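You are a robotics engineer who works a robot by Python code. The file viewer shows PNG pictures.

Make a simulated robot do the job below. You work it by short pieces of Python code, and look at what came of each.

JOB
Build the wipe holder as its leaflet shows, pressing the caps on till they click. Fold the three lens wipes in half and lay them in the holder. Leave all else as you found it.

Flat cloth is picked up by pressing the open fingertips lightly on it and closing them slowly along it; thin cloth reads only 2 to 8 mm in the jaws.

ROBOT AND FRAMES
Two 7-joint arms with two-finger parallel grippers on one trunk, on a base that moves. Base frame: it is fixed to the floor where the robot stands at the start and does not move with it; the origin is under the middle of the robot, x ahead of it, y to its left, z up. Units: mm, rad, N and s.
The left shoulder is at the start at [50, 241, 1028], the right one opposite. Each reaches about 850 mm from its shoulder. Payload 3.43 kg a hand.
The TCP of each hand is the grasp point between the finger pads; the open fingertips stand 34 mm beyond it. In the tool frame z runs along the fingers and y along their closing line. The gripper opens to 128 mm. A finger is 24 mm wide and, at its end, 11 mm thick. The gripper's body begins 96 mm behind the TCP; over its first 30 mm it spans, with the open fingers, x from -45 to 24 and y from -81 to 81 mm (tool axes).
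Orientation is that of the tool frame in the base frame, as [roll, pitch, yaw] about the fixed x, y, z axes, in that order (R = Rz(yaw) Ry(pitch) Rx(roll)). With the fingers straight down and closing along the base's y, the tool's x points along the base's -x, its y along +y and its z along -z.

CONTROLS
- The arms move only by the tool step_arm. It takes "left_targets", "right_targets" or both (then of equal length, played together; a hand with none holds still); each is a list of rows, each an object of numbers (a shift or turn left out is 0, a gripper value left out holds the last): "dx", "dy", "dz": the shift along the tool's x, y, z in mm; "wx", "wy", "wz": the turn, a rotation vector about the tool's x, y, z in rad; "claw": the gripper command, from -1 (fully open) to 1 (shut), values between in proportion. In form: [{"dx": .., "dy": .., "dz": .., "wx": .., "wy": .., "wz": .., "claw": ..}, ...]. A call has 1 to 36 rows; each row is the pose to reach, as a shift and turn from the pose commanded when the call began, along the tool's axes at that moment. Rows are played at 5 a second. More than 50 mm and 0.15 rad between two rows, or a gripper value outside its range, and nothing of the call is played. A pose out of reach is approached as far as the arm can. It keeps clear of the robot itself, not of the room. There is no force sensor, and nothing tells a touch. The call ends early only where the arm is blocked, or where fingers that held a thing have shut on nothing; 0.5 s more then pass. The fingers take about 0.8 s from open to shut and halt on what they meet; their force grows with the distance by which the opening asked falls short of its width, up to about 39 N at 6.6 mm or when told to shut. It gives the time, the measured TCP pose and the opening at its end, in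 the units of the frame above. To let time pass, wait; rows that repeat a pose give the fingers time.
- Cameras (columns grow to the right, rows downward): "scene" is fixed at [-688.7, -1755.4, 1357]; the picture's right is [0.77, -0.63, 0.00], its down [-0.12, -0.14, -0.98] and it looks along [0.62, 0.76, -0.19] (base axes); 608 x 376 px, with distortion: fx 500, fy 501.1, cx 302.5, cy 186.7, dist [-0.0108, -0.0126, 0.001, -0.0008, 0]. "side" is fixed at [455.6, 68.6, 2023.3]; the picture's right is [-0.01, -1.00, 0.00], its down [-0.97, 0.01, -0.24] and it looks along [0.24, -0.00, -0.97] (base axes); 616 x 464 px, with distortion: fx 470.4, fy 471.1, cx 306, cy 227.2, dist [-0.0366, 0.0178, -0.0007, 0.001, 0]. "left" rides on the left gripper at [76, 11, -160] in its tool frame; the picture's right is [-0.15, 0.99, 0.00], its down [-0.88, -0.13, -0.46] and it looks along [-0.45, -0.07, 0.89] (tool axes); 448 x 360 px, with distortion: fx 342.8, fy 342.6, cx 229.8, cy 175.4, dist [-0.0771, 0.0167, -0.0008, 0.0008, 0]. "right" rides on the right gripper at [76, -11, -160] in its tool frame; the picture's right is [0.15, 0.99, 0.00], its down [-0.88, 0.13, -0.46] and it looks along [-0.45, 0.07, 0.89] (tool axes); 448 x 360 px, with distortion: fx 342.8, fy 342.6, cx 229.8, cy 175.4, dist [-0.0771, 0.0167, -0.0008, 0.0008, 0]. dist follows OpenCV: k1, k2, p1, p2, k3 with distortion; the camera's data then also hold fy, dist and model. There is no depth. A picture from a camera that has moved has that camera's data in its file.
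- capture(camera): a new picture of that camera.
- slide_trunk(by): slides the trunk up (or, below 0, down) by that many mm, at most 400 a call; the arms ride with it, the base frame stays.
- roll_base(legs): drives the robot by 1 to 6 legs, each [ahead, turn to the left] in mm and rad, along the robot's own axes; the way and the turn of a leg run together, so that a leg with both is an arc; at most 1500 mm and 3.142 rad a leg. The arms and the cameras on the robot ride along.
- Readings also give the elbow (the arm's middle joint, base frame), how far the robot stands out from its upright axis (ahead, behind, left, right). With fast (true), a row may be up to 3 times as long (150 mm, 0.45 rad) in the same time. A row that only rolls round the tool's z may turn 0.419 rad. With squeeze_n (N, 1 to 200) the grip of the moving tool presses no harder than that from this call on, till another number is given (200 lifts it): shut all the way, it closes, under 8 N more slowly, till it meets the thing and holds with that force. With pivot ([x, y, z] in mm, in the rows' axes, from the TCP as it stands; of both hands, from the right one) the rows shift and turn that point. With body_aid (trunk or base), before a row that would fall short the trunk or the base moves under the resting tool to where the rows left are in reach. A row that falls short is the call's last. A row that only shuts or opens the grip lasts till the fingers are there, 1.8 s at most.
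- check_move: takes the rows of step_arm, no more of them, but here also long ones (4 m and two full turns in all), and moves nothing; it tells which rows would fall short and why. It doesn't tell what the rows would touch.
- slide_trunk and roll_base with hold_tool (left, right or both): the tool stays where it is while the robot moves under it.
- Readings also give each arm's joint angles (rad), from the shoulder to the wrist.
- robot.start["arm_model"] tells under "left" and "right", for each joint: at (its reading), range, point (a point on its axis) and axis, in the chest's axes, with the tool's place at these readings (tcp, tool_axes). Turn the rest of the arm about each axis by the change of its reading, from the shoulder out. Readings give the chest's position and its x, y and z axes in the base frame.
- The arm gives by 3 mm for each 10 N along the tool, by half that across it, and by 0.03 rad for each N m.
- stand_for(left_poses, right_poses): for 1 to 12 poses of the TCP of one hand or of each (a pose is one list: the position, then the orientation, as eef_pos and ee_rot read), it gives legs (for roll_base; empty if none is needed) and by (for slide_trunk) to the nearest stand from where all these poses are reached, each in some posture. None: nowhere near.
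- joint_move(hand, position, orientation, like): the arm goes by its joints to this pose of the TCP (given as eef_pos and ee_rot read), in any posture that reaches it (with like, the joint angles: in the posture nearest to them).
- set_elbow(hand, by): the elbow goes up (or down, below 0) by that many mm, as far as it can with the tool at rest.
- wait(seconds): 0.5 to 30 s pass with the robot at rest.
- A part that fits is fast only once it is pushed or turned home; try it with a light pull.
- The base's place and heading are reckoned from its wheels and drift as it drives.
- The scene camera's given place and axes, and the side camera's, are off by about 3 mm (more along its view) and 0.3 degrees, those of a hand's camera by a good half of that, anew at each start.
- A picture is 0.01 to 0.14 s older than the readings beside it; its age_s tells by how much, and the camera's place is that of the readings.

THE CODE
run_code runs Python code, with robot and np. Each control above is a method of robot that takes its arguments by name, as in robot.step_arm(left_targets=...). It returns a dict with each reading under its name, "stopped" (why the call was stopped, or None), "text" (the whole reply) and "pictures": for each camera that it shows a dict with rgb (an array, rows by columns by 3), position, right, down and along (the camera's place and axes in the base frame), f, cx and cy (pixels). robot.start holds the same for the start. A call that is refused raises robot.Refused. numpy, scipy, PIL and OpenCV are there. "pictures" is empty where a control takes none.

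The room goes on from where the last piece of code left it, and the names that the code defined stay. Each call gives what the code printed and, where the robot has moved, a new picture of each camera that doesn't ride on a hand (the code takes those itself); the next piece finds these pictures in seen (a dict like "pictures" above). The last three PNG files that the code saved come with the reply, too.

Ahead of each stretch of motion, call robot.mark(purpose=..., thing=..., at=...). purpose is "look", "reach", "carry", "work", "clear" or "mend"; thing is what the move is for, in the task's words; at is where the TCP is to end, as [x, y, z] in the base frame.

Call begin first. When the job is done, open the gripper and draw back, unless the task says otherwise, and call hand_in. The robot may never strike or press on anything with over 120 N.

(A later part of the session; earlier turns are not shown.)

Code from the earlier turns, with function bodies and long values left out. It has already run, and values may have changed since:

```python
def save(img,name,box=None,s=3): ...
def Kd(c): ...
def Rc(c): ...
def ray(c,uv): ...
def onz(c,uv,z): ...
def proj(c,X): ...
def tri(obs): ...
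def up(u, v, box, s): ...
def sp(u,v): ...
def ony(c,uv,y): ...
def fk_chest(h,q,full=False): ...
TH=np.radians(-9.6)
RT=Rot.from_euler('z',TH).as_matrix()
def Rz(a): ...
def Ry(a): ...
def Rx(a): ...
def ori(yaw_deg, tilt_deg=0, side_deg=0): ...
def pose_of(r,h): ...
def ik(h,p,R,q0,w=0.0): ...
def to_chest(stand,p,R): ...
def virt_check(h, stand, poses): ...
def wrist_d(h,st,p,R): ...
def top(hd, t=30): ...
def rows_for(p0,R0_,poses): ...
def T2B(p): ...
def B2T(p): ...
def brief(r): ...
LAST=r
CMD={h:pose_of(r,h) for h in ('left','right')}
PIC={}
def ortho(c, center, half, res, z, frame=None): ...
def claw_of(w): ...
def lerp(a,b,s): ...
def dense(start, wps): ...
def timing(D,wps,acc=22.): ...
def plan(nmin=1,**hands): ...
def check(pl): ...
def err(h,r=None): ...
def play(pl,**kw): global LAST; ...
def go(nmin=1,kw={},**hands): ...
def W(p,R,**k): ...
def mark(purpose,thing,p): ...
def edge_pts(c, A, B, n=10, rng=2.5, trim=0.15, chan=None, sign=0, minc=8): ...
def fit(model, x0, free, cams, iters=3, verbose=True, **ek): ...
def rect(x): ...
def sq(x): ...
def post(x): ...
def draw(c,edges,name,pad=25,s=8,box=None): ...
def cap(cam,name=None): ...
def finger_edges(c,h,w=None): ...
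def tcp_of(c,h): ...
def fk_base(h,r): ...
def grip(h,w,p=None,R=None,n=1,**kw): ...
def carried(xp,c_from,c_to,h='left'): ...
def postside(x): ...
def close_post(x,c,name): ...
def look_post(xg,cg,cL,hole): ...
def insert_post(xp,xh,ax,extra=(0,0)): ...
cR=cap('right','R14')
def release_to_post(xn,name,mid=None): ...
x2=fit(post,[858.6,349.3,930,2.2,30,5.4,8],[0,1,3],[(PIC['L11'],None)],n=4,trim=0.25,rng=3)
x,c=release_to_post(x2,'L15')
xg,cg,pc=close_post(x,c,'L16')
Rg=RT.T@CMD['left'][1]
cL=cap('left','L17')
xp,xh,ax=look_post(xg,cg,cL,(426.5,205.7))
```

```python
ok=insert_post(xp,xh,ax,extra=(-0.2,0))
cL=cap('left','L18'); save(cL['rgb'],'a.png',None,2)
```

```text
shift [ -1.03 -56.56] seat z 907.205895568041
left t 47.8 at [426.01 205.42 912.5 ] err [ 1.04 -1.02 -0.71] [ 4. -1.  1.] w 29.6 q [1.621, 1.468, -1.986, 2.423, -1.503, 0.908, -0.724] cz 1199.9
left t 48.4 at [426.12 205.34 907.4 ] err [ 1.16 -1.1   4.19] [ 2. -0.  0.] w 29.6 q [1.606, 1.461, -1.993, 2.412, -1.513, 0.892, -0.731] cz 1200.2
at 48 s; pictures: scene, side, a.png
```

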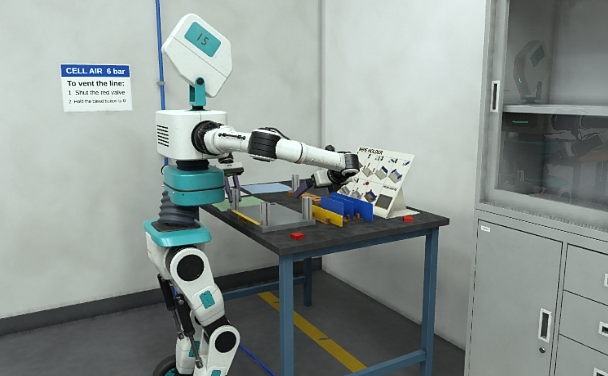

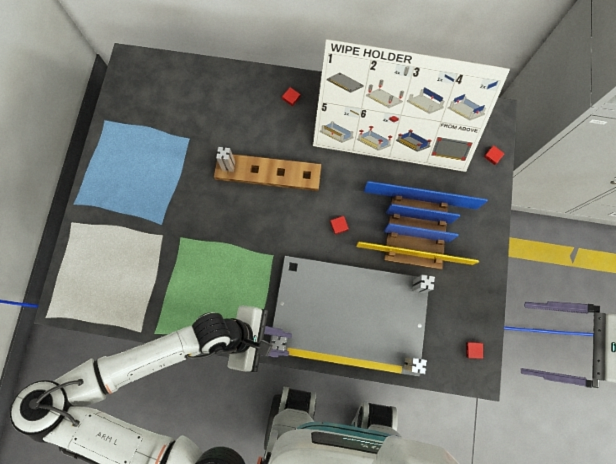

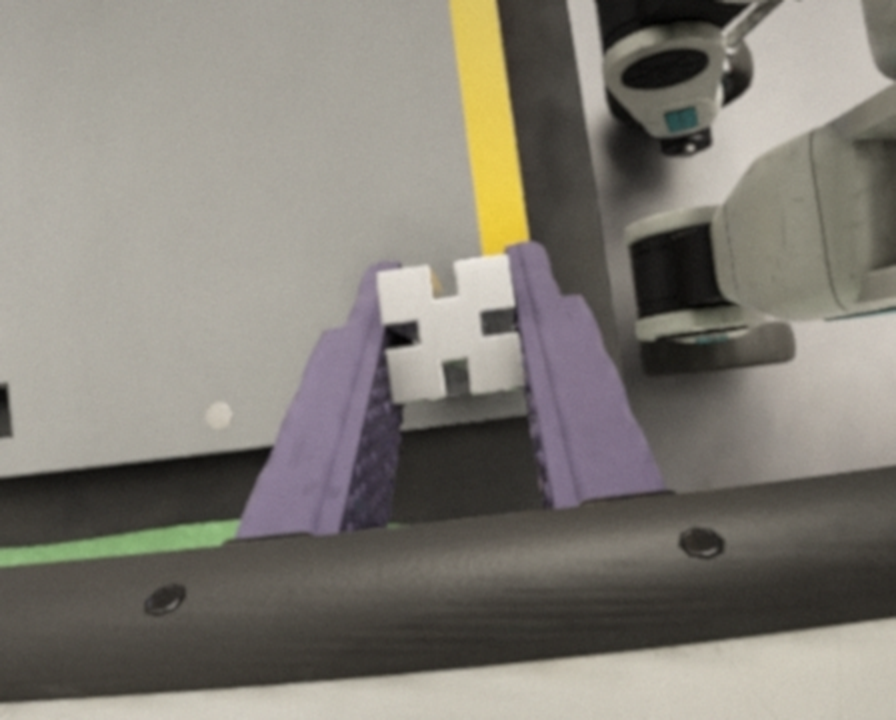

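```python
x1=fit(post,[856,418.5,930,2.2,30,5.4,8],[0,1,3],[(PIC['L15'],None)],n=4,trim=0.25,rng=3)
x,c=release_to_post(x1,'L19')
assert np.abs(x[:2]-B2T(c['left_pose'][0])[:2]).max()<3
xg,cg,pc=close_post(x,c,'L20')
Rg=RT.T@CMD['left'][1]
mark('carry','post',(616.5,205.8,907))
r=go(left=[W(pc+[0,0,27],Rg,v=15),W(pc+[0,0,60],Rg,r=28,v=35),W((651,206.5,937),top(-0.1))])
cL=cap('left','L21')
xp,xh,ax=look_post(xg,cg,cL,(615.5,205.8))
```

```text
fit [855.82 418.46 930.     2.02  30.     5.4    8.  ] rms 0.26 n 80
left t 49.1 at [425.25 205.7  905.2 ] err [ 0.28 -0.74 -0.51] [-0. -0.  0.] w 46.6 q [1.6, 1.464, -1.997, 2.414, -1.518, 0.888, -0.731] cz 1199.8
left t 53.3 at [856.11 417.82 904.6 ] err [ 1.19 -0.94 -0.4 ] [-3. -1. -4.] w 46.6 q [1.552, 0.71, -1.918, 0.862, -1.461, 0.777, 0.234] cz 1199.6
fit [855.98 418.95 930.     2.12  30.     5.4    8.  ] rms 0.4 n 80
left t 54.4 at [855.76 419.29 904.8 ] err [ 0.84 -0.5  -0.2 ] [-1. -0. -3.] w 29.6 q [1.552, 0.712, -1.918, 0.862, -1.461, 0.775, 0.23] cz 1199.6
fit [855.45 419.36 930.     2.21  30.     5.4    8.  ] rms 0.53 n 79
left t 57.1 at [651.61 205.75 937.  ] err [ 0.61 -0.75  0.  ] [ 1. -0.  6.] w 29.6 q [1.819, 0.826, -2.066, 2.08, -2.131, 1.101, 1.463] cz 1199.4
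pred [651.44 205.66 962.33   0.58] [   0.27   -2.99 1000.  ]
fit [651.39 205.62 962.33   0.66  30.     5.4    8.  ] rms 0.51 n 80
fit [614.6  205.58 842.3   -0.39  20.6 ] rms 0.09 n 32
at 57 s; pictures: scene, side, a.png
```

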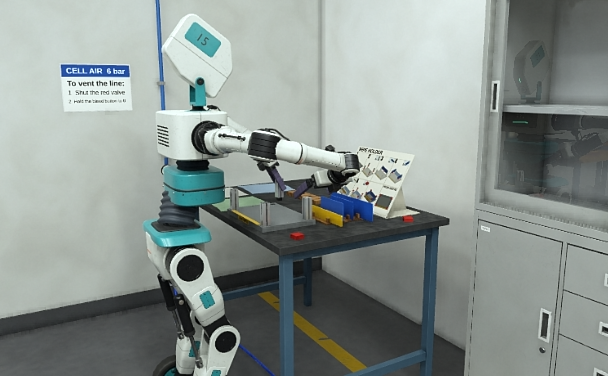

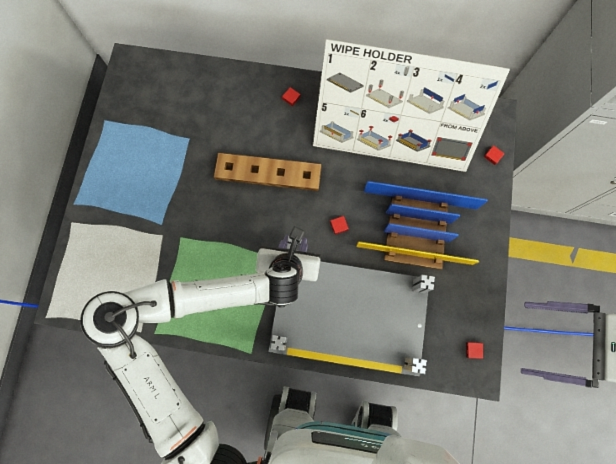

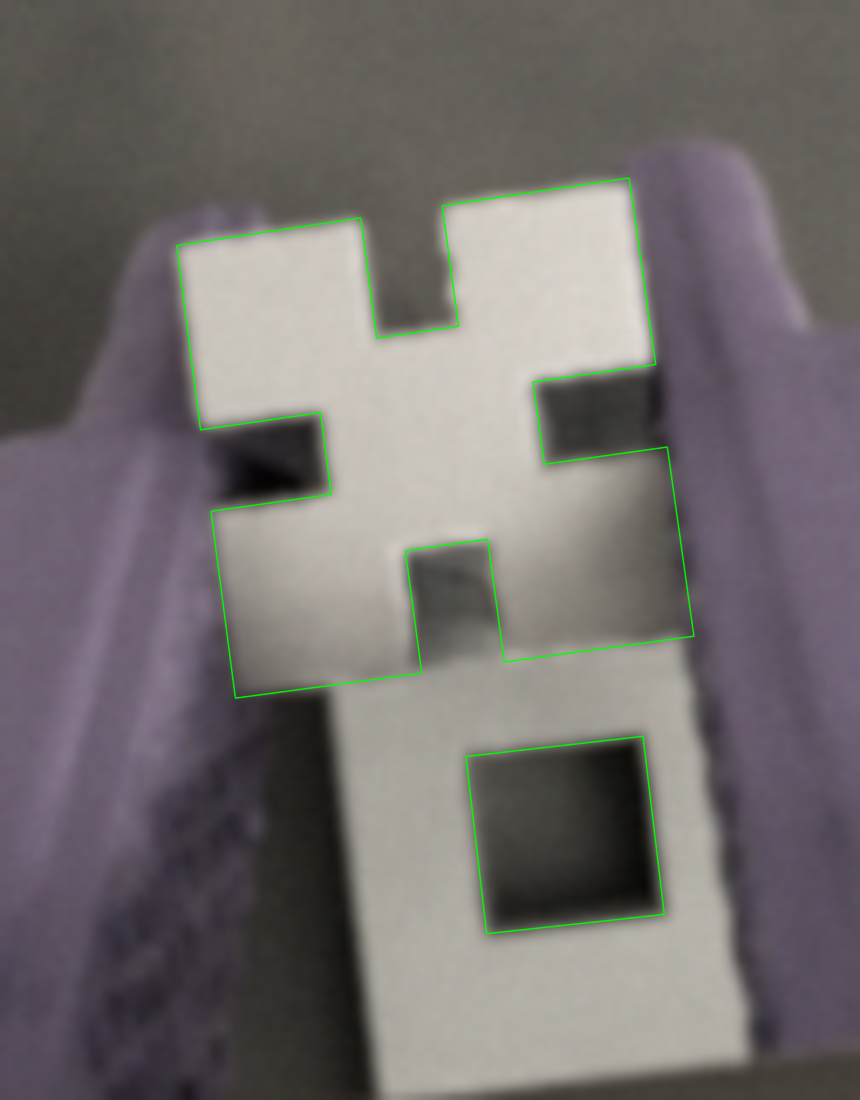

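```python
def insert_post(xp,xh,ax,extra=(0,0),dyaw=0):
    pc=B2T(CMD['left'][0]); Rg=Rz(np.radians(dyaw))@RT.T@CMD['left'][1]
    d=xh[:2]-(xp[:2]-100*ax[:2])+np.array(extra); t=pc[:2]+d; zs=pc[2]-(xp[2]-932.3); print('shift',d,'seat z',zs)
    mark('carry','post',(*t,zs))
    go(left=[W((*t,zs+26),Rg,r=6,v=25),W((*t,zs+19),Rg,v=7),W((*t,zs+6),Rg,v=5)])
    if err('left')[0][2]>2.5: print('NOT IN'); return False
    mark('work','post',(*t,zs))
    go(left=[W((*t,zs-4),Rg,v=5)])
    return True
ok=insert_post(xp,xh,ax,extra=(0.3,-0.2),dyaw=-0.5)
cL=cap('left','L22'); save(cL['rgb'],'a.png',None,2)
xq,ax=carried(xp,PIC['L21'],cL); print(xq,ax*1000)
# panels in the rack, from the pictures taken so far
def ptop(x): # u,v,z,yaw,thickness,length : top face of a panel
    return rect(x)
def pface(x,side=-1): # u,v,z,yaw,thickness,length,height
    u,v,z,a,t,Ln,H=x[:7]; Q=Rz(np.radians(a)); f=lambda a_,b_,d:np.array([u,v,z-d])+Q@[a_,b_,0]
    s=side*t/2
    return [(f(-s,Ln/2,0),f(-s,-Ln/2,0)),(f(s,Ln/2,0),f(s,-Ln/2,0)),(f(s,Ln/2,3),f(s,Ln/2,H-3)),(f(s,-Ln/2,3),f(s,-Ln/2,H-3)),
            (f(s,Ln/2,H),f(s,Ln/2-20,H)),(f(s,-Ln/2,H),f(s,-Ln/2+20,H))]
for nm,uv in (('L5',[(50,407),(1143,250),(190,152),(890,38)]),):
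    for p_,z in zip(uv,(871,871,903,903)): print(B2T(onz(PIC[nm],up(*p_,(0,0),2.8),z)))
for p_,z in zip([(440,362),(523,456),(768,487),(516,520),(750,546),(421,568),(820,609)],(871,903,903,903,903,903,903)): print(B2T(onz(PIC['R1'],up(*p_,(0,0),2.5),z)))
print(B2T(onz(PIC['L2'],up(1127,507,(0,0),2.8),903)))
```

```text
shift [-36.46  -0.53] seat z 906.9683275176086
left t 58.6 at [615.43 205.01 912.2 ] err [ 0.89 -0.96 -0.77] [ 1. -0. -3.] w 29.6 q [1.752, 0.866, -2.087, 2.197, -2.267, 1.131, 1.559] cz 1199.4
left t 59.3 at [615.73 205.06 907.2 ] err [ 1.19 -0.91  4.23] [ 0. -1. -2.] w 29.6 q [1.752, 0.855, -2.112, 2.187, -2.286, 1.112, 1.576] cz 1200.7
[615.49 205.17 932.46  -0.27  30.     5.4    8.  ] [  -2.68    0.96 1000.  ]
[697.23  51.79 871.  ]
[ 696.3  -248.92  871.  ]
[747.13 -13.93 903.  ]
[ 746.63 -184.37  903.  ]
[ 697.14 -249.79  871.  ]
[ 745.23 -185.79  903.  ]
[747.57 -14.13 903.  ]
[ 797.22 -185.45  903.  ]
[797.63 -15.49 903.  ]
[ 848.04 -250.63  903.  ]
[847.4   50.67 903.  ]
[847.81  83.92 903.  ]
at 59 s; pictures: scene, side, a.png
```

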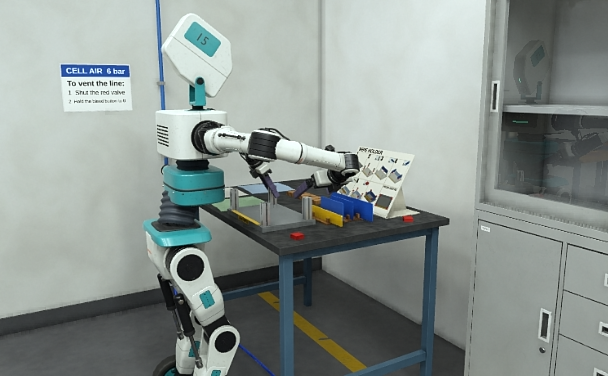

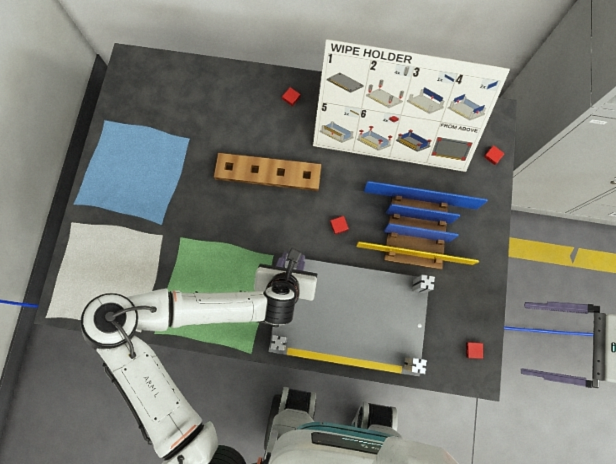

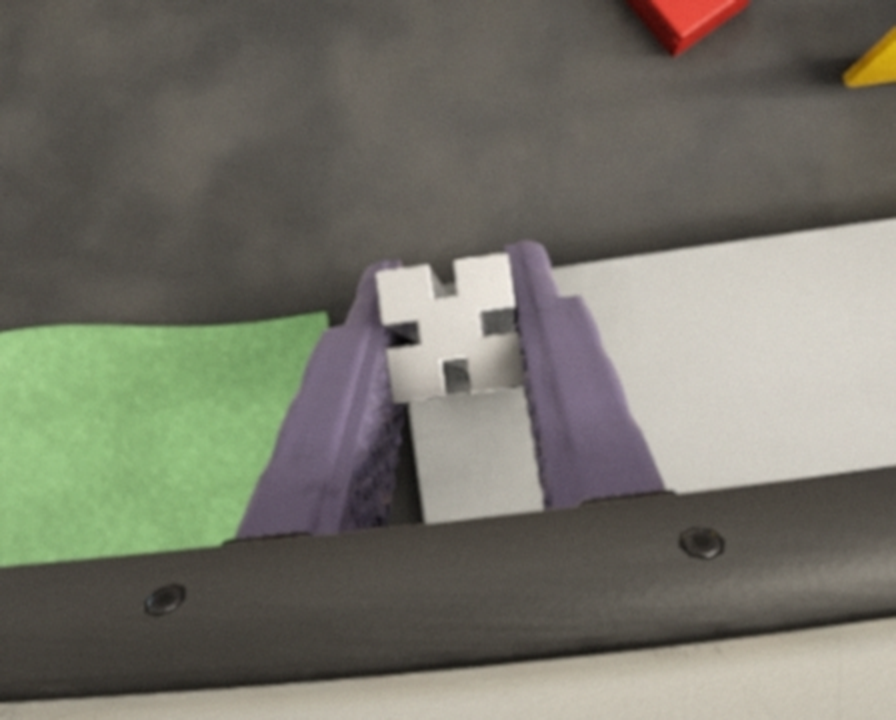

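```python
pc=B2T(CMD['left'][0]); Rg=RT.T@CMD['left'][1]
mark('clear','post',(600,290,1030))
grip('left',47,p=pc+[0,0,2.5])
cL=cap('left','L23'); xBL=fit(post,[615.4,205.2,932.3,0,30,5.4,8],[0,1,3],[(cL,None)],n=4,trim=0.25,rng=3)
go(left=[W((*pc[:2],935),Rg,v=25),W((*pc[:2],1005),Rg,r=25),W((600,290,1030),top(-80,65),w=110)])
cR=cap('right','R24')
for h in ((616.3,-116),(426,-115.2)):
    fit(post,[*h,933.3,0,30,5.4,8],[0,1,3],[(cR,range(8))],n=4,trim=0.25,rng=2)
print(LAST['robot x, y, heading'],LAST['chest position'])
st=(143.5,12,24,1200)
print(virt_check('right',st,[((848,-75,990),top(90,38)),((848,-75,888),top(90,38)),((848,-75,1000),top(90,38)),((640,-100,1005),top(90,38)),((615,70,1000),top(90,38)),((615,70,903),top(90,38)),((615,70,990),top(90,38)),((797,-99,990),top(90,30)),((797,-99,888),top(90,30)),((797,-99,1000),top(90,30)),((600,100,1020),top(45,30)),((520,206,1000),top(0,30)),((520,206,903),top(0,30))]))
```

```text
left t 60.1 at [615.03 205.55 905.2 ] err [ 0.5  -0.42 -0.27] [ 1. -1. -1.] w 46.6 q [1.749, 0.857, -2.114, 2.19, -2.293, 1.112, 1.58] cz 1200.4
fit [615.52 205.31 932.3   -0.59  30.     5.4    8.  ] rms 0.23 n 80
left t 63.9 at [ 601.37  289.34 1030.5 ] err [ 1.37 -0.66  0.5 ] [-4.  3. -1.] w 110.6 q [1.709, 1.391, -1.951, 1.627, -0.354, 1.093, -1.63] cz 1200.1
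fit [ 616.59 -115.97  933.3    -0.25   30.      5.4     8.  ] rms 0.4 n 32
fit [ 426.38 -115.61  933.3     1.84   30.      5.4     8.  ] rms 0.48 n 32
[143.8, -11.5, -0.179] [144.5, -13.2, 1200.1]
every row is in reach
at 64 s; pictures: scene, side
```

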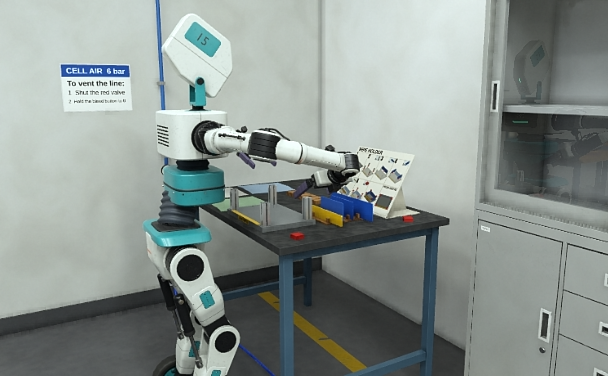

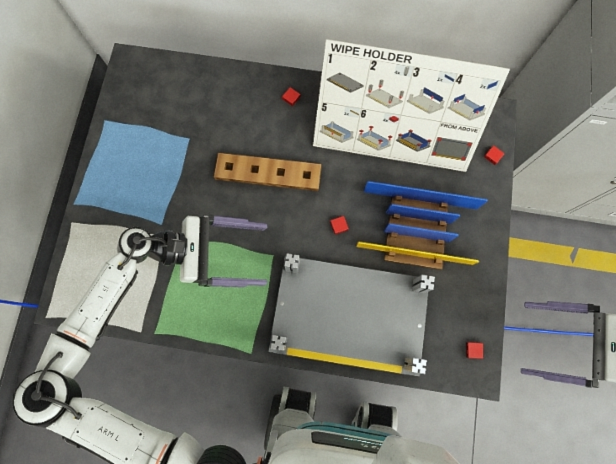

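```python
for hd in (20,22,24):
    st=(143.5,12,hd,1200)
    print(hd,'back',virt_check('right',st,[((848,-75,990),top(90,38)),((848,-75,888),top(90,38)),((848,-75,1000),top(90,38))]))
    for t in (30,20):
        print(' sideR',t,virt_check('right',st,[((747,-99,990),top(90,t)),((747,-99,888),top(90,t)),((747,-99,1000),top(90,t)),((650,-110,1020),top(135,t)),((560,-115,1000),top(180,t)),((520,-115,1000),top(180,t)),((520,-115,903),top(180,t))]))
        print(' sideR0',t,virt_check('right',st,[((747,-99,1000),top(90,t)),((650,-110,1020),top(45,t)),((520,-115,1000),top(0,t)),((520,-115,903),top(0,t))]))
    print(' yel',virt_check('right',st,[((697,-85,990),top(90,38)),((697,-85,870),top(90,38)),((697,-85,1000),top(90,38)),((450,-60,1000),top(90,38)),((426,60,985),top(90,38)),((426,60,885),top(90,38))]))
```

```text
20 back every row is in reach
 sideR 30 every row is in reach
 sideR0 30 right hand would fall short: row 3, 4 (row 3: joint 4 at its end (1 is at the shoulder); short by 83.0 mm and 0.506 rad; the last pose is in reach with the trunk moved by -300.0 mm; with body_aid the robot looks for a place from which the rows are in reach)
 sideR 20 every row is in reach
 sideR0 20 right hand would fall short: row 3, 4 (row 3: joint 4 at its end (1 is at the shoulder); short by 48.0 mm and 0.279 rad; the last pose is in reach with the trunk moved by -250.0 mm; with body_aid the robot looks for a place from which the rows are in reach)
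 yel right hand would fall short: row 4, 5, 6 (row 4: joint 4 at its end (1 is at the shoulder); short by 49.0 mm and 0.0 rad; another posture of the arm reaches the last pose; with body_aid the robot looks for a place from which the rows are in reach)
22 back every row is in reach
 sideR 30 every row is in reach
 sideR0 30 right hand would fall short: row 3, 4 (row 3: joint 4 at its end (1 is at the shoulder); short by 89.0 mm and 0.541 rad; the last pose is in reach with the trunk moved by -300.0 mm; with body_aid the robot looks for a place from which the rows are in reach)
 sideR 20 every row is in reach
 sideR0 20 right hand would fall short: row 3, 4 (row 3: joint 4 at its end (1 is at the shoulder); short by 56.0 mm and 0.332 rad; the last pose is in reach with the trunk moved by -250.0 mm; with body_aid the robot looks for a place from which the rows are in reach)
 yel right hand would fall short: row 4, 5, 6 (row 4: joint 4 at its end (1 is at the shoulder); short by 56.0 mm and 0.0 rad; the last pose is in reach with the trunk moved by -300.0 mm; with body_aid the robot looks for a place from which the rows are in reach)
24 back every row is in reach
 sideR 30 every row is in reach
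 sideR0 30 right hand would fall short: row 3, 4 (row 3: joint 4 at its end (1 is at the shoulder); short by 94.0 mm and 0.559 rad; the last pose is in reach with the trunk moved by -300.0 mm; with body_aid the robot looks for a place from which the rows are in reach)
 sideR 20 every row is in reach
 sideR0 20 right hand would fall short: row 3, 4 (row 3: joint 4 at its end (1 is at the shoulder); short by 64.0 mm and 0.384 rad; the last pose is in reach with the trunk moved by -250.0 mm; with body_aid the robot looks for a place from which the rows are in reach)
 yel right hand would fall short: row 4, 5, 6 (row 4: joint 4 at its end (1 is at the shoulder); short by 63.0 mm and 0.0 rad; the last pose is in reach with the trunk moved by -300.0 mm; with body_aid the robot looks for a place from which the rows are in reach)
at 64 s; pictures: scene, side
```

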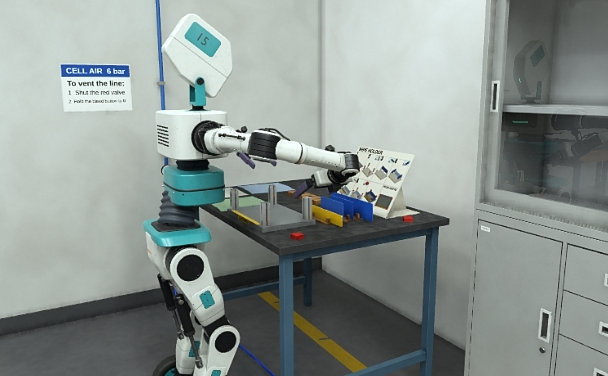

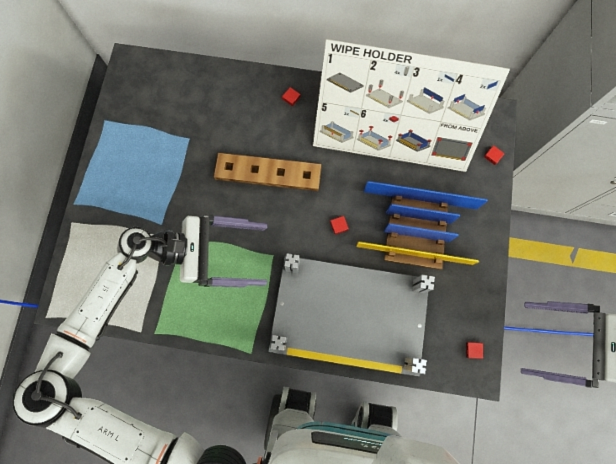

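```python
def roll(legs,**kw):
    global LAST
    r=robot.roll_base(legs=legs,**kw); LAST=r
    for h in ('left','right'): CMD[h]=pose_of(r,h)
    ca=np.array(r['chest axes']); print(r['stopped'],r['robot x, y, heading'],'chest',B2T(r['chest position']),'hd',np.degrees(np.arctan2(ca[0][1],ca[0][0])-TH),'L',B2T(CMD['left'][0]),'R',B2T(CMD['right'][0]),r['stands out'])
    return r
mark('reach','back panel',(848,-75,888))
r=roll([[0,0.38]])
cR=cap('right','R25'); cL=cap('left','L25')
save(cR['rgb'],'a.png',None,2.5); save(cL['rgb'],'b.png',None,2.5)
```

```text
None [142.6, -11.4, 0.197] chest [ 144.93   10.82 1200.1 ] hd 20.850379313253885 L [ 465.72  438.91 1030.7 ] R [ 626.2  -180.09 1009.1 ] [520.0, 280.0, 600.0, 610.0]
at 66 s; pictures: scene, side, a.png, b.png
```

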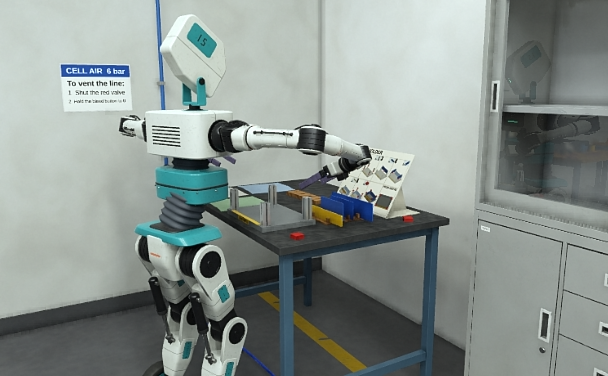

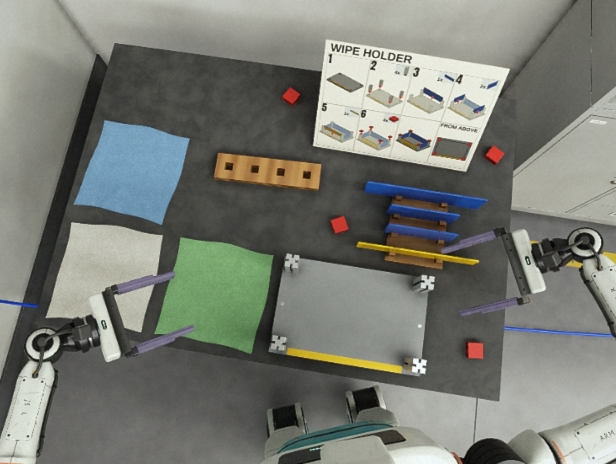

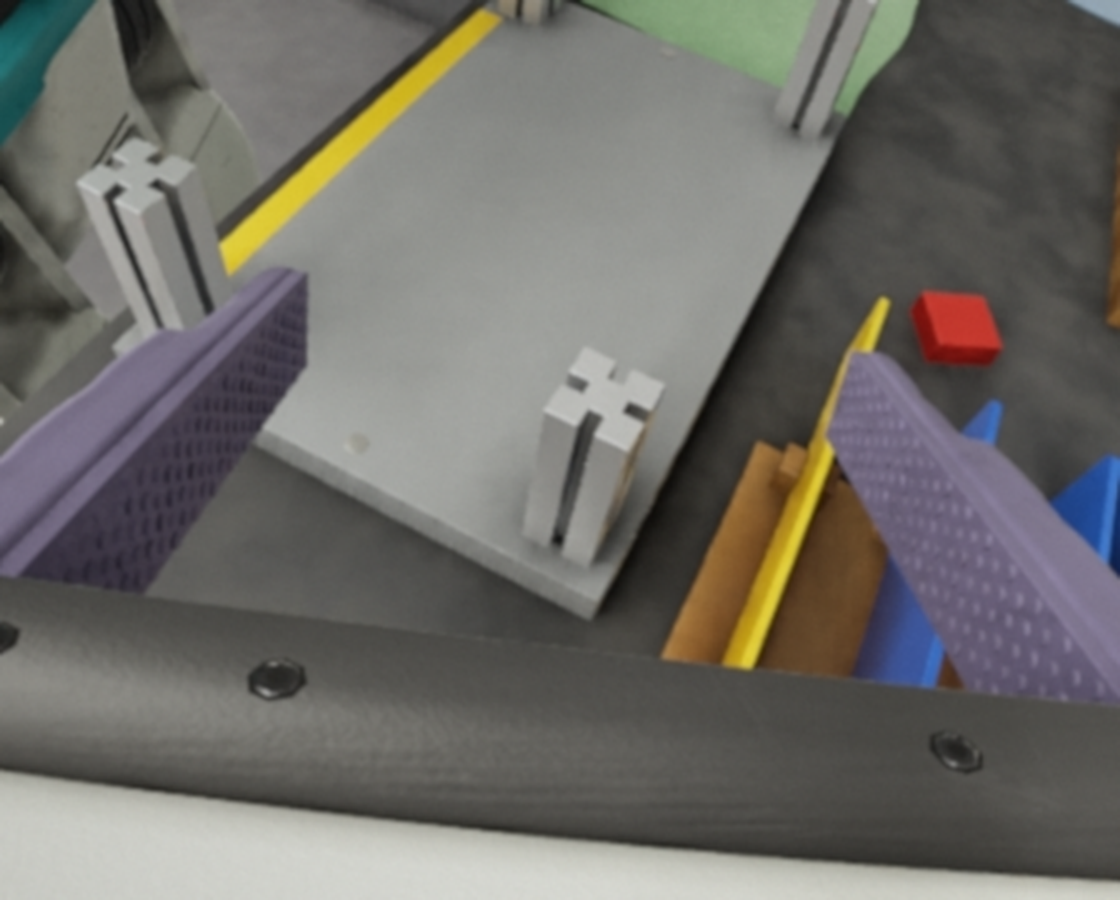

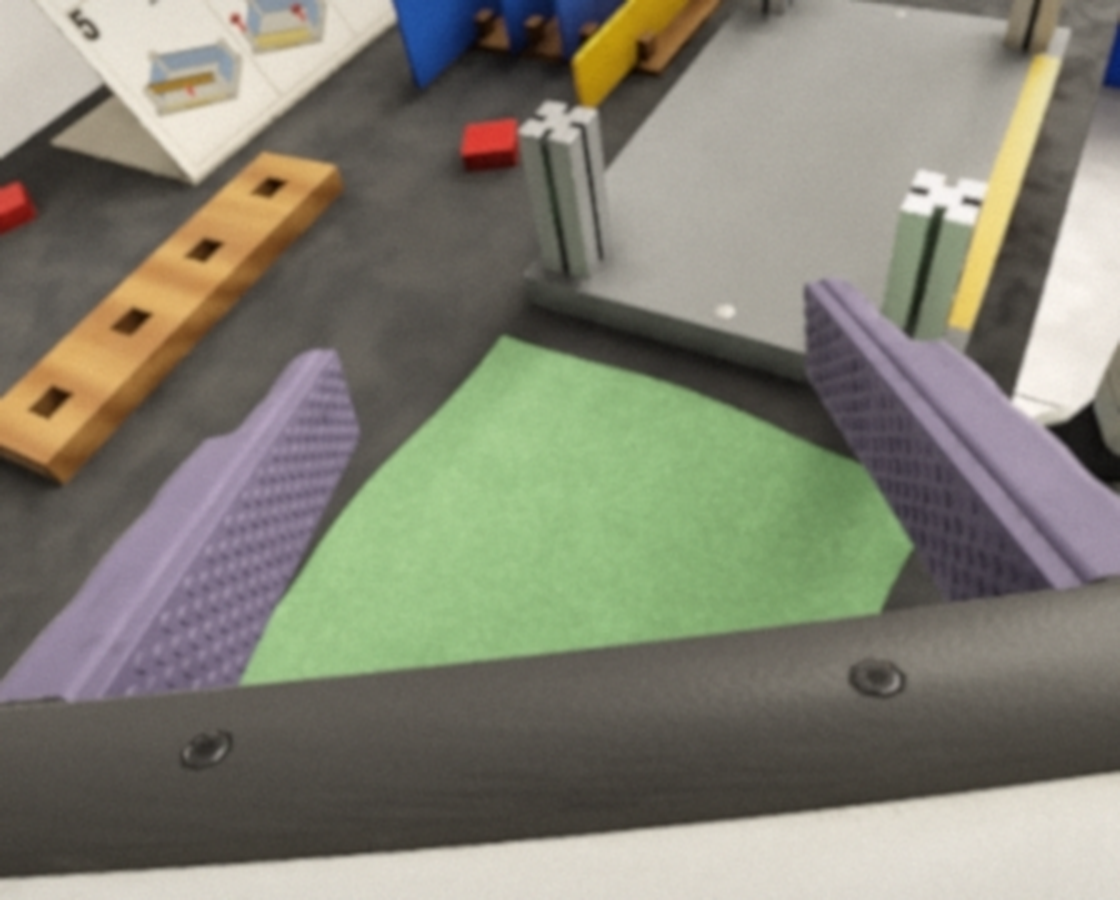

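```python
def fitpost(c,uv=None,p=None,z=933,**k):
    if uv is not None: p=B2T(onz(c,uv,z))
    return fit(post,[p[0],p[1],z,0,30,5.4,8],[0,1,3],[(c,k.pop('idx',None))],n=4,trim=0.25,rng=k.pop('rng',3),iters=4,**k)
a=fitpost(cR,up(603,396,(0,0),2.5),z=933.3); b=fitpost(cR,up(137,173,(0,0),2.5),z=933.3,idx=range(8))
a2=fitpost(cL,up(558,115,(0,0),2.5),z=932.3,idx=range(8),rng=2); b2_=fitpost(cL,up(944,194,(0,0),2.5),z=932.3,idx=range(8),rng=2)
print(np.degrees(np.arctan2(a[1]-b[1],a[0]-b[0])))
r=go(right=[W((848,-76,975),top(90,38),w=30)])
cR=cap('right','R26'); save(cR['rgb'],'a.png',None,2.8)
```

```text
fit [ 616.92 -117.06  933.3     0.08   30.      5.4     8.  ] rms 0.25 n 80
fit [ 426.11 -116.04  933.3    -0.13   30.      5.4     8.  ] rms 0.53 n 30
fit [614.2  208.14 932.3   -0.62  30.     5.4    8.  ] rms 0.41 n 32
fit [427.17 208.06 932.3   -0.42  30.     5.4    8.  ] rms 0.23 n 32
-0.306832032444564
right t 67.5 at [847.84 -75.97 975.2 ] err [-0.16  0.03  0.2 ] [-0. -1.  1.] w 30.3 q [1.717, 0.784, -2.087, 0.85, -0.536, 1.164, -1.433] cz 1199.9
at 67 s; pictures: scene, side, a.png
```

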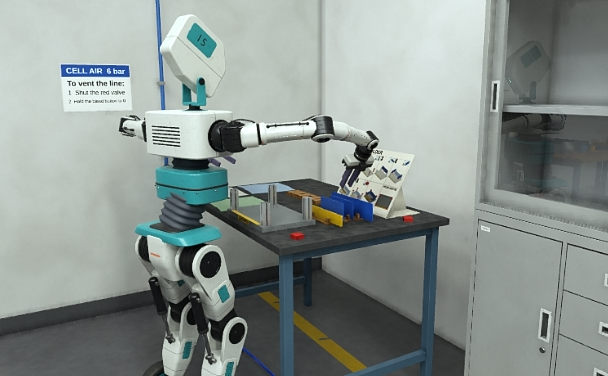

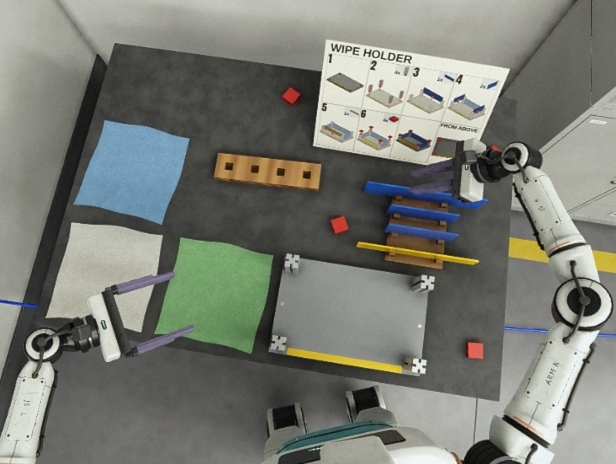

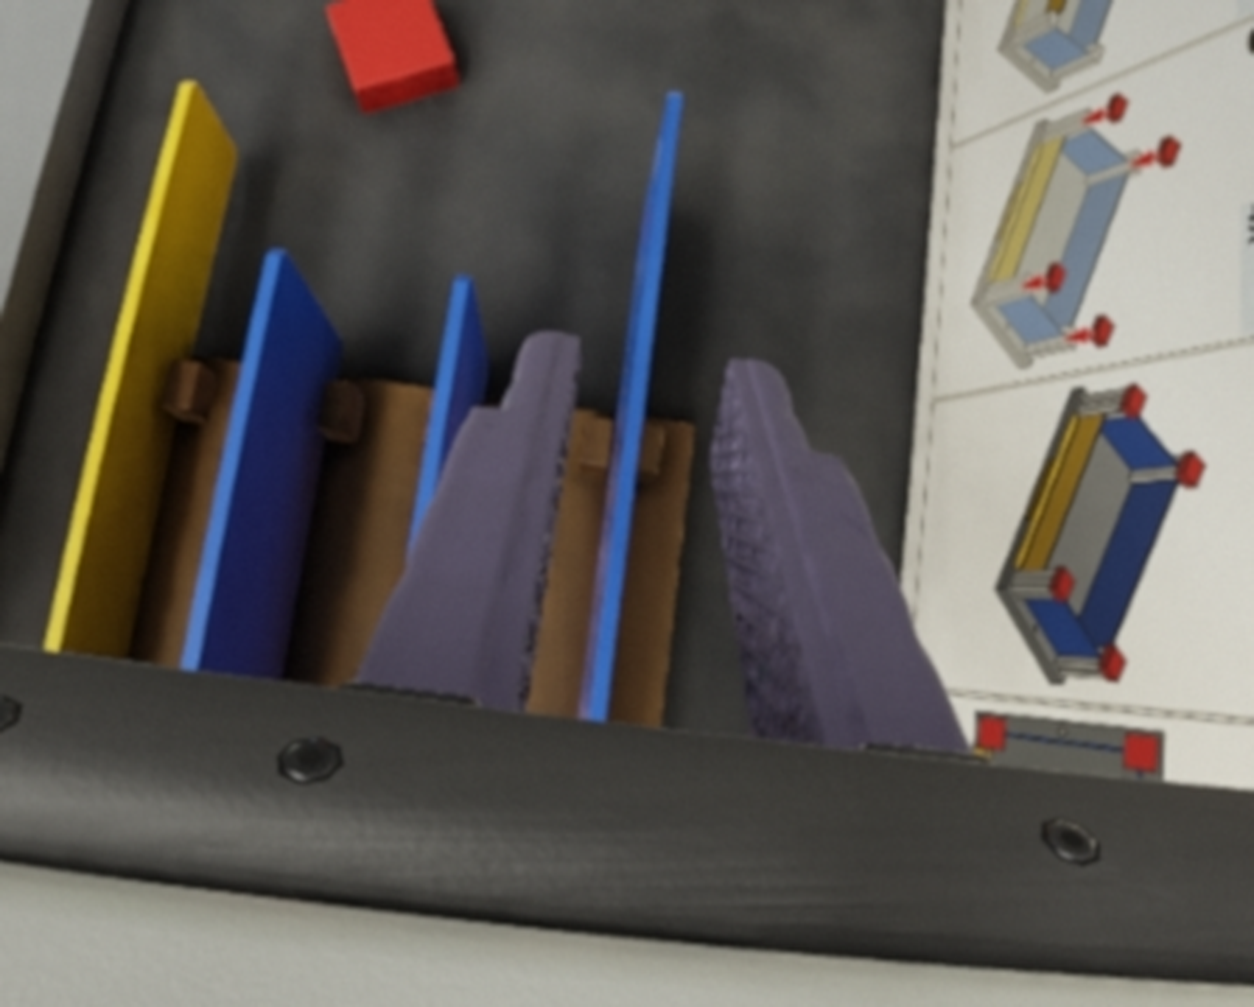

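```python
def panel(x):
    # end centre (u,v), top z, heading deg (from the end towards the panel's other end), thickness, length, height, dip deg
    u,v,z,a,t,Ln,H,dip=x[:8]; Q=Rz(np.radians(a))@Ry(np.radians(dip)); f=lambda s,y,d:np.array([u,v,z])+Q@[s,y,-d]
    return [(f(2,t/2,0),f(80,t/2,0)),(f(2,-t/2,0),f(80,-t/2,0)),(f(80,t/2,0),f(160,t/2,0)),(f(80,-t/2,0),f(160,-t/2,0)), #0-3 top long edges
            (f(0,-t/2,0),f(0,t/2,0)),                                                       #4 end of the top face
            (f(0,t/2,4),f(0,t/2,H-3)),(f(0,-t/2,4),f(0,-t/2,H-3)),                          #5,6 upright end edges
            (f(2,t/2,H),f(25,t/2,H)),(f(2,-t/2,H),f(25,-t/2,H)),                            #7,8 bottom edges
            (f(Ln,t/2,4),f(Ln,t/2,H-3)),(f(Ln,-t/2,4),f(Ln,-t/2,H-3)),(f(Ln,-t/2,0),f(Ln,t/2,0)),  #9-11 other end
            (f(Ln-80,t/2,0),f(Ln-2,t/2,0)),(f(Ln-80,-t/2,0),f(Ln-2,-t/2,0)),(f(Ln-25,t/2,H),f(Ln-2,t/2,H)),(f(Ln-25,-t/2,H),f(Ln-2,-t/2,H))] #12-15
# heading -90: +y of the panel is +u
L5,L6=PIC['L5'],PIC['L6']
print('yellow'); xy=fit(panel,[697,52,871,-90,4,301,44,0],[0,1,2,3,5,6],[(L5,[0,2,6,8,10,12,15]),(L6,[0,2,6,8,10,12,15]),(PIC['R2'],[0,6,8])],n=6,trim=0.15,rng=2.5)
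print('s1'); xs1=fit(panel,[747,-14,903,-90,4,171,76,0],[0,1,2,3,5,6],[(L5,[0,2,6,8,10,12,15]),(PIC['R2'],[0,2,6,10,15])],n=6,trim=0.15,rng=2.5)
draw(L5,panel(xy)+panel(xs1),'a.png')
print('R26')
xb=fit(panel,[848,51,903,-90,4,301,76,0],[0,1,3,4],[(cR,[0,1,2,3,4])],n=7,trim=0.2,rng=2)
xs2=fit(panel,[797.5,-14,903,-90,4,171,76,0],[0,1,3,4],[(cR,[0,1,4])],n=7,trim=0.2,rng=2)
xs1r=fit(panel,[747.5,-14,903,-90,4,171,76,0],[0,1,3,4],[(cR,[0,1,4,5])],n=7,trim=0.2,rng=2)
xyr=fit(panel,[697.5,51,871,-90,4,301,44,0],[0,1,3,4],[(cR,[0,1,2,3,4,5])],n=7,trim=0.2,rng=2)
draw(cR,panel(xb)[:9]+panel(xs2)[:9]+panel(xs1r)[:9]+panel(xyr)[:9],'b.png')
print('pegs',B2T(tri([(L5,up(388,404,(0,0),2.8)),(PIC['R2'],up(962,203,(0,0),2.8))])[0]),B2T(tri([(L5,up(793,348,(0,0),2.8)),(PIC['R2'],up(1000,378,(0,0),2.8))])[0]))
```

```text
yellow
fit [696.72  53.83 873.37 -90.12   4.   303.1   46.09   0.  ] rms 0.46 n 102
s1
fit [743.74 -15.2  910.63 -90.12   4.   168.01  75.29   0.  ] rms 0.66 n 59
R26
fit [847.84  51.38 903.   -90.09   6.32 301.    76.     0.  ] rms 0.51 n 29
fit [797.94 -14.5  903.   -90.31   4.16 171.    76.     0.  ] rms 0.33 n 21
fit [747.3  -13.6  903.   -90.42   4.32 171.    76.     0.  ] rms 0.31 n 28
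fit [696.65  52.25 871.   -90.19   4.41 301.    44.     0.  ] rms 0.26 n 42
pegs [687.7  -38.07 845.49] [ 688.28 -158.17  847.36]
at 67 s; pictures: a.png, b.png
```

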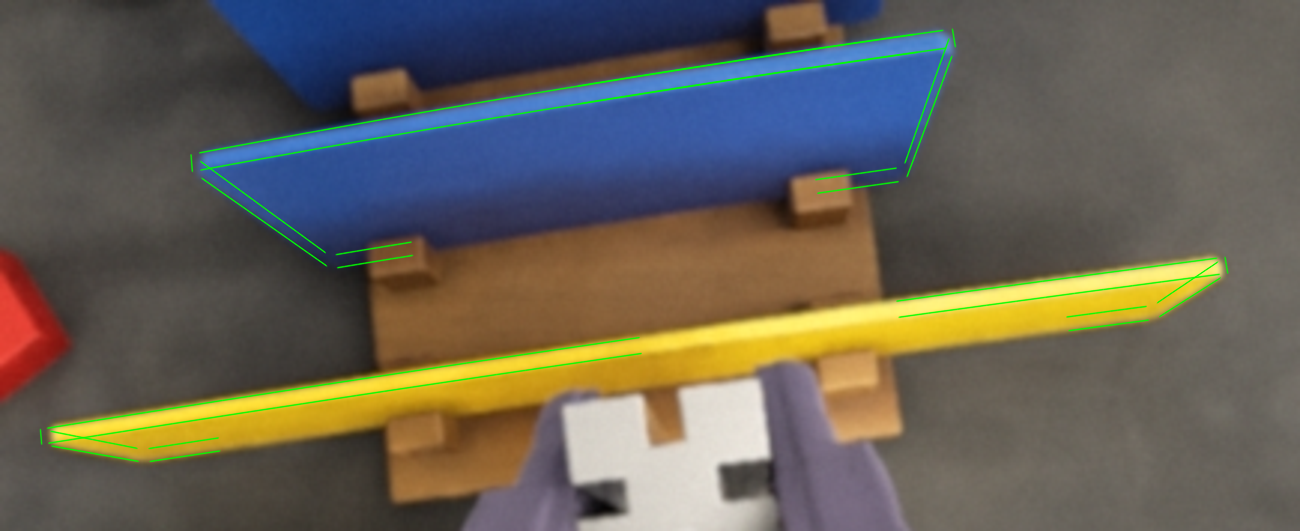

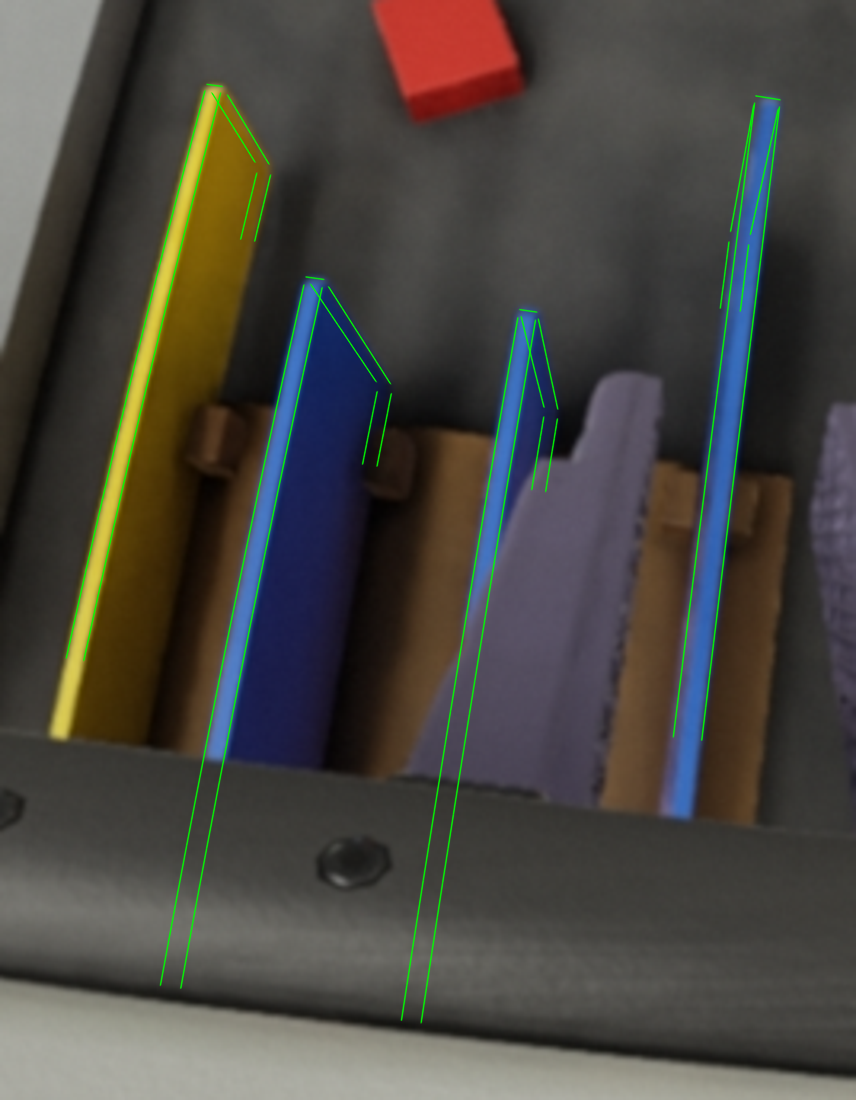

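```python
r=go(right=[W((848.7,-74,930),top(89.7,38),r=15,v=30,w=22),W((848.7,-74,890),top(89.7,38),v=22)])
cR=cap('right','R27')
xb=fit(panel,[848.8,51.9,903,-90.3,4,303,75,0],[0,1,3],[(cR,[0,2,4])],n=7,trim=0.2,rng=3)
draw(cR,panel(xb)[:9]+finger_edges(cR,'right'),'a.png')
xb2=fit(panel,xb,[0,1,2,3],[(cR,[0,2,4]),(PIC['R26'],[0,2,4])],n=7,trim=0.2,rng=3)
```

```text
right t 68.9 at [848.35 -73.55 890.4 ] err [-0.35  0.45  0.4 ] [ 2. -1. -1.] w 22.3 q [1.517, 0.721, -2.061, 0.731, -0.464, 1.082, -1.567] cz 1201.8
fit [850.88 394.85 903.   -90.05   4.   303.    75.     0.  ] rms 0.05 n 12
Traceback (most recent call last):
  File "code39", line 6, in <module>
    xb2=fit(panel,xb,[0,1,2,3],[(cR,[0,2,4]),(PIC['R26'],[0,2,4])],n=7,trim=0.2,rng=3)
  File "code14", line 40, in fit
    s=least_squares(f,x[free],loss='soft_l1',f_scale=0.25,diff_step=None,x_scale=1.0); x[free]=s.x
  File "code14", line 39, in f
    return np.concatenate(r)
           ~~~~~~~~~~~~~~^^^
ValueError: need at least one array to concatenate
at 69 s; pictures: scene, side, a.png
```

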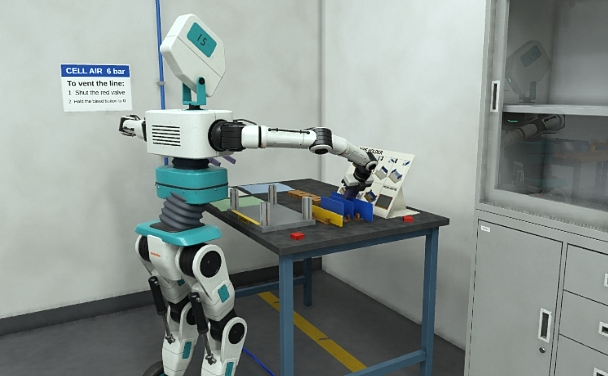

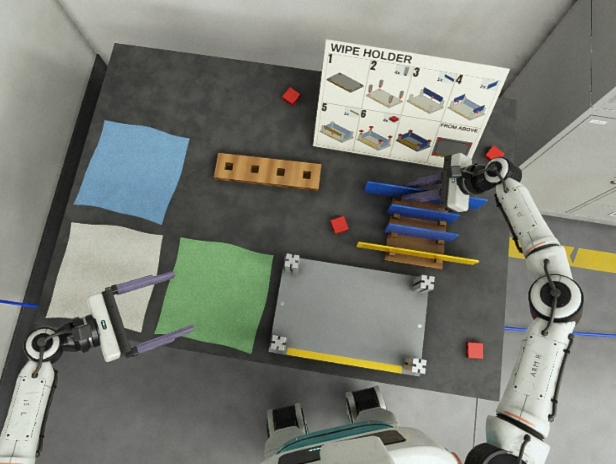

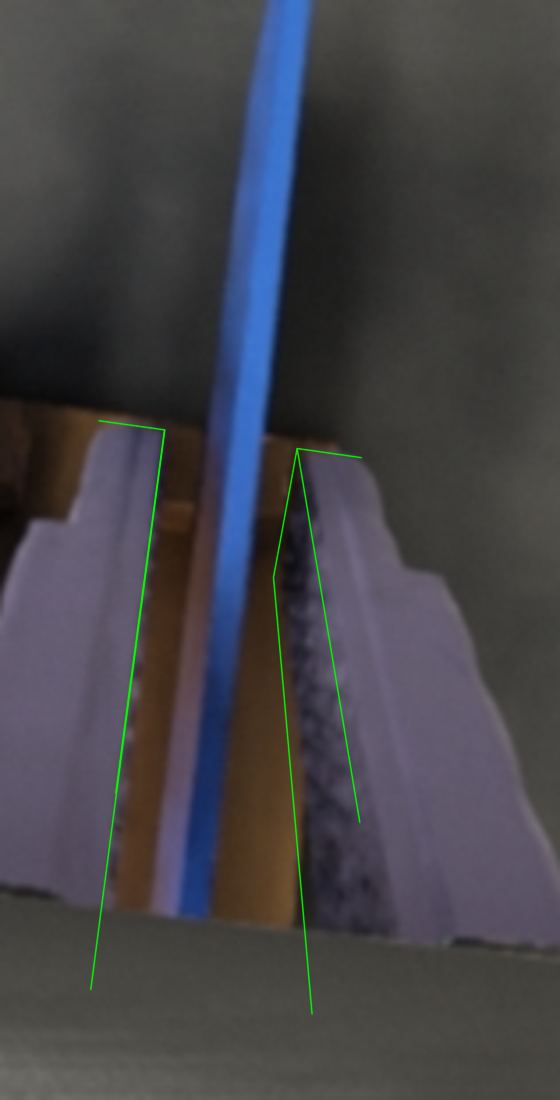

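```python
xb=fit(panel,[848.8,51.9,903,-90.3,4,303,75,0],[0,3],[(cR,[0,2])],n=9,trim=0.1,rng=3)
pt=B2T(cR['right_pose'][0]); up_=xb[0]+(xb[1]-pt[1])*np.cos(np.radians(xb[3])); print('panel u at the TCP',up_,'TCP',pt)
pc=B2T(CMD['right'][0]); pc[0]+=np.clip(up_-pt[0]-0.4,-1.5,1.5)
r=grip('right',0,p=pc,n=4)
cR=cap('right','R28')
xb=fit(panel,xb,[0,3],[(cR,[0])],n=9,trim=0.1,rng=3)
draw(cR,panel(xb)[:9],'a.png',box=(170,0,300,280))
```

```text
fit [849.4   51.9  903.   -90.23   4.   303.    75.     0.  ] rms 0.13 n 14
panel u at the TCP 848.8973289201556 TCP [848.35 -73.55 890.4 ]
right t 70.2 at [848.36 -73.65 890.3 ] err [-0.49  0.35  0.3 ] [ 2. -1. -1.] w 3.5 q [1.517, 0.721, -2.061, 0.731, -0.464, 1.082, -1.567] cz 1201.8
fit [850.4   51.9  903.   -90.35   4.   303.    75.     0.  ] rms 0.07 n 5
at 70 s; pictures: scene, side, a.png
```

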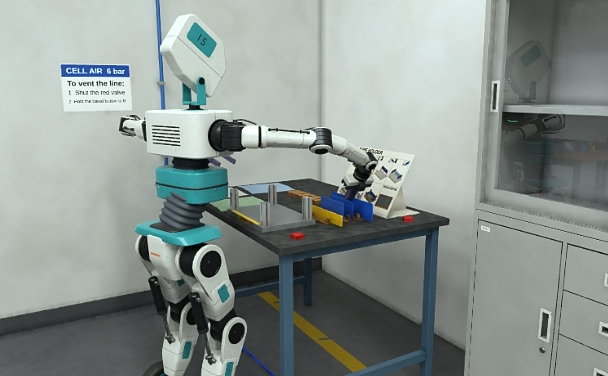

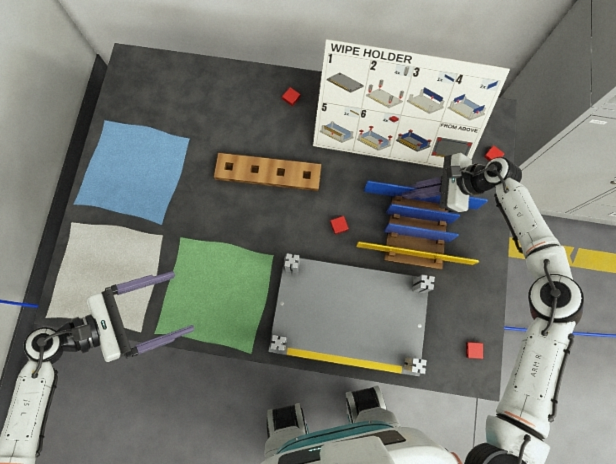

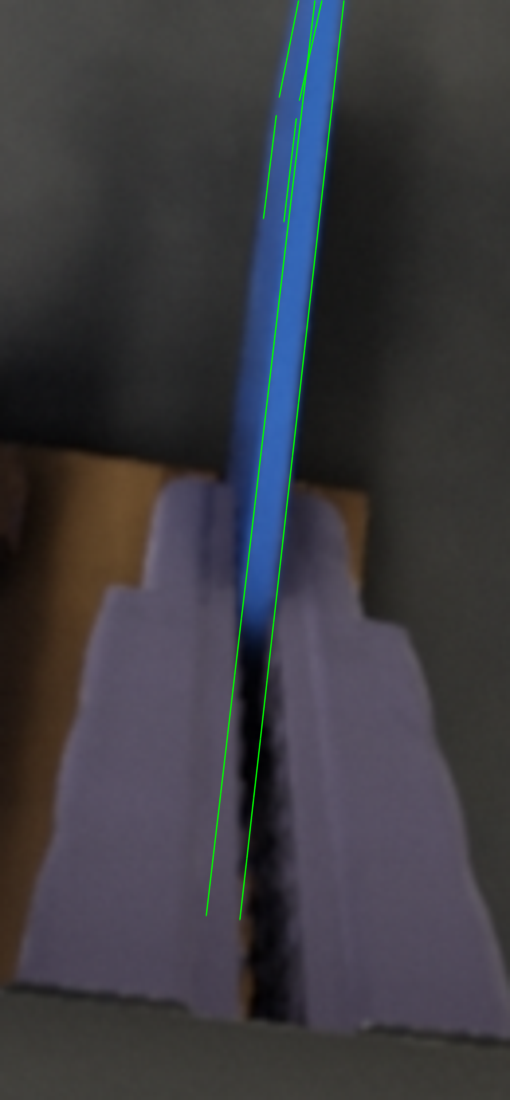

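```python
pc=B2T(CMD['right'][0]); Rg=RT.T@CMD['right'][1]
mark('carry','back panel',(616,70,905))
r=go(right=[W(pc+[0,0,25],Rg,v=15),W(pc+[0,0,112],Rg,r=30,v=35),W((668,-105,1004),Rg)])
cR=cap('right','R29'); cL=cap('left','L29')
xBR=fitpost(cR,p=(617,-117),z=933.3)
def carried_panel(xp,c_from,c_to,h='right'):
    p0,R0_=tcp_of(c_from,h); p1,R1=tcp_of(c_to,h); M=RT.T@R1@R0_.T@RT
    x=np.array(xp,float); x[:3]=B2T(p1)+M@(x[:3]-B2T(p0))
    d=M@Rz(np.radians(x[3]))@Ry(np.radians(x[7]))@[1,0,0]
    x[3]=np.degrees(np.arctan2(d[1],d[0])); x[7]=np.degrees(-np.arcsin(d[2]))
    return x
xb28=xb.copy(); xb=carried_panel(xb28,PIC['R28'],cR); print(xb)
draw(cR,panel(xb)[:9]+post(xBR),'a.png',box=(80,0,320,280))
save(cL['rgb'],'b.png',None,2.5)
```

```text
right t 72.7 at [ 668.01 -104.05 1004.2 ] err [0.01 0.95 0.2 ] [4. 0. 0.] w 3.5 q [2.056, 1.391, -2.145, 1.873, -0.995, 0.998, -0.934] cz 1199.7
fit [ 616.78 -116.63  933.3    -0.17   30.      5.4     8.  ] rms 0.23 n 80
[ 669.81   21.37 1017.28  -90.2     4.    303.     75.      0.17]
at 73 s; pictures: scene, side, a.png, b.png
```

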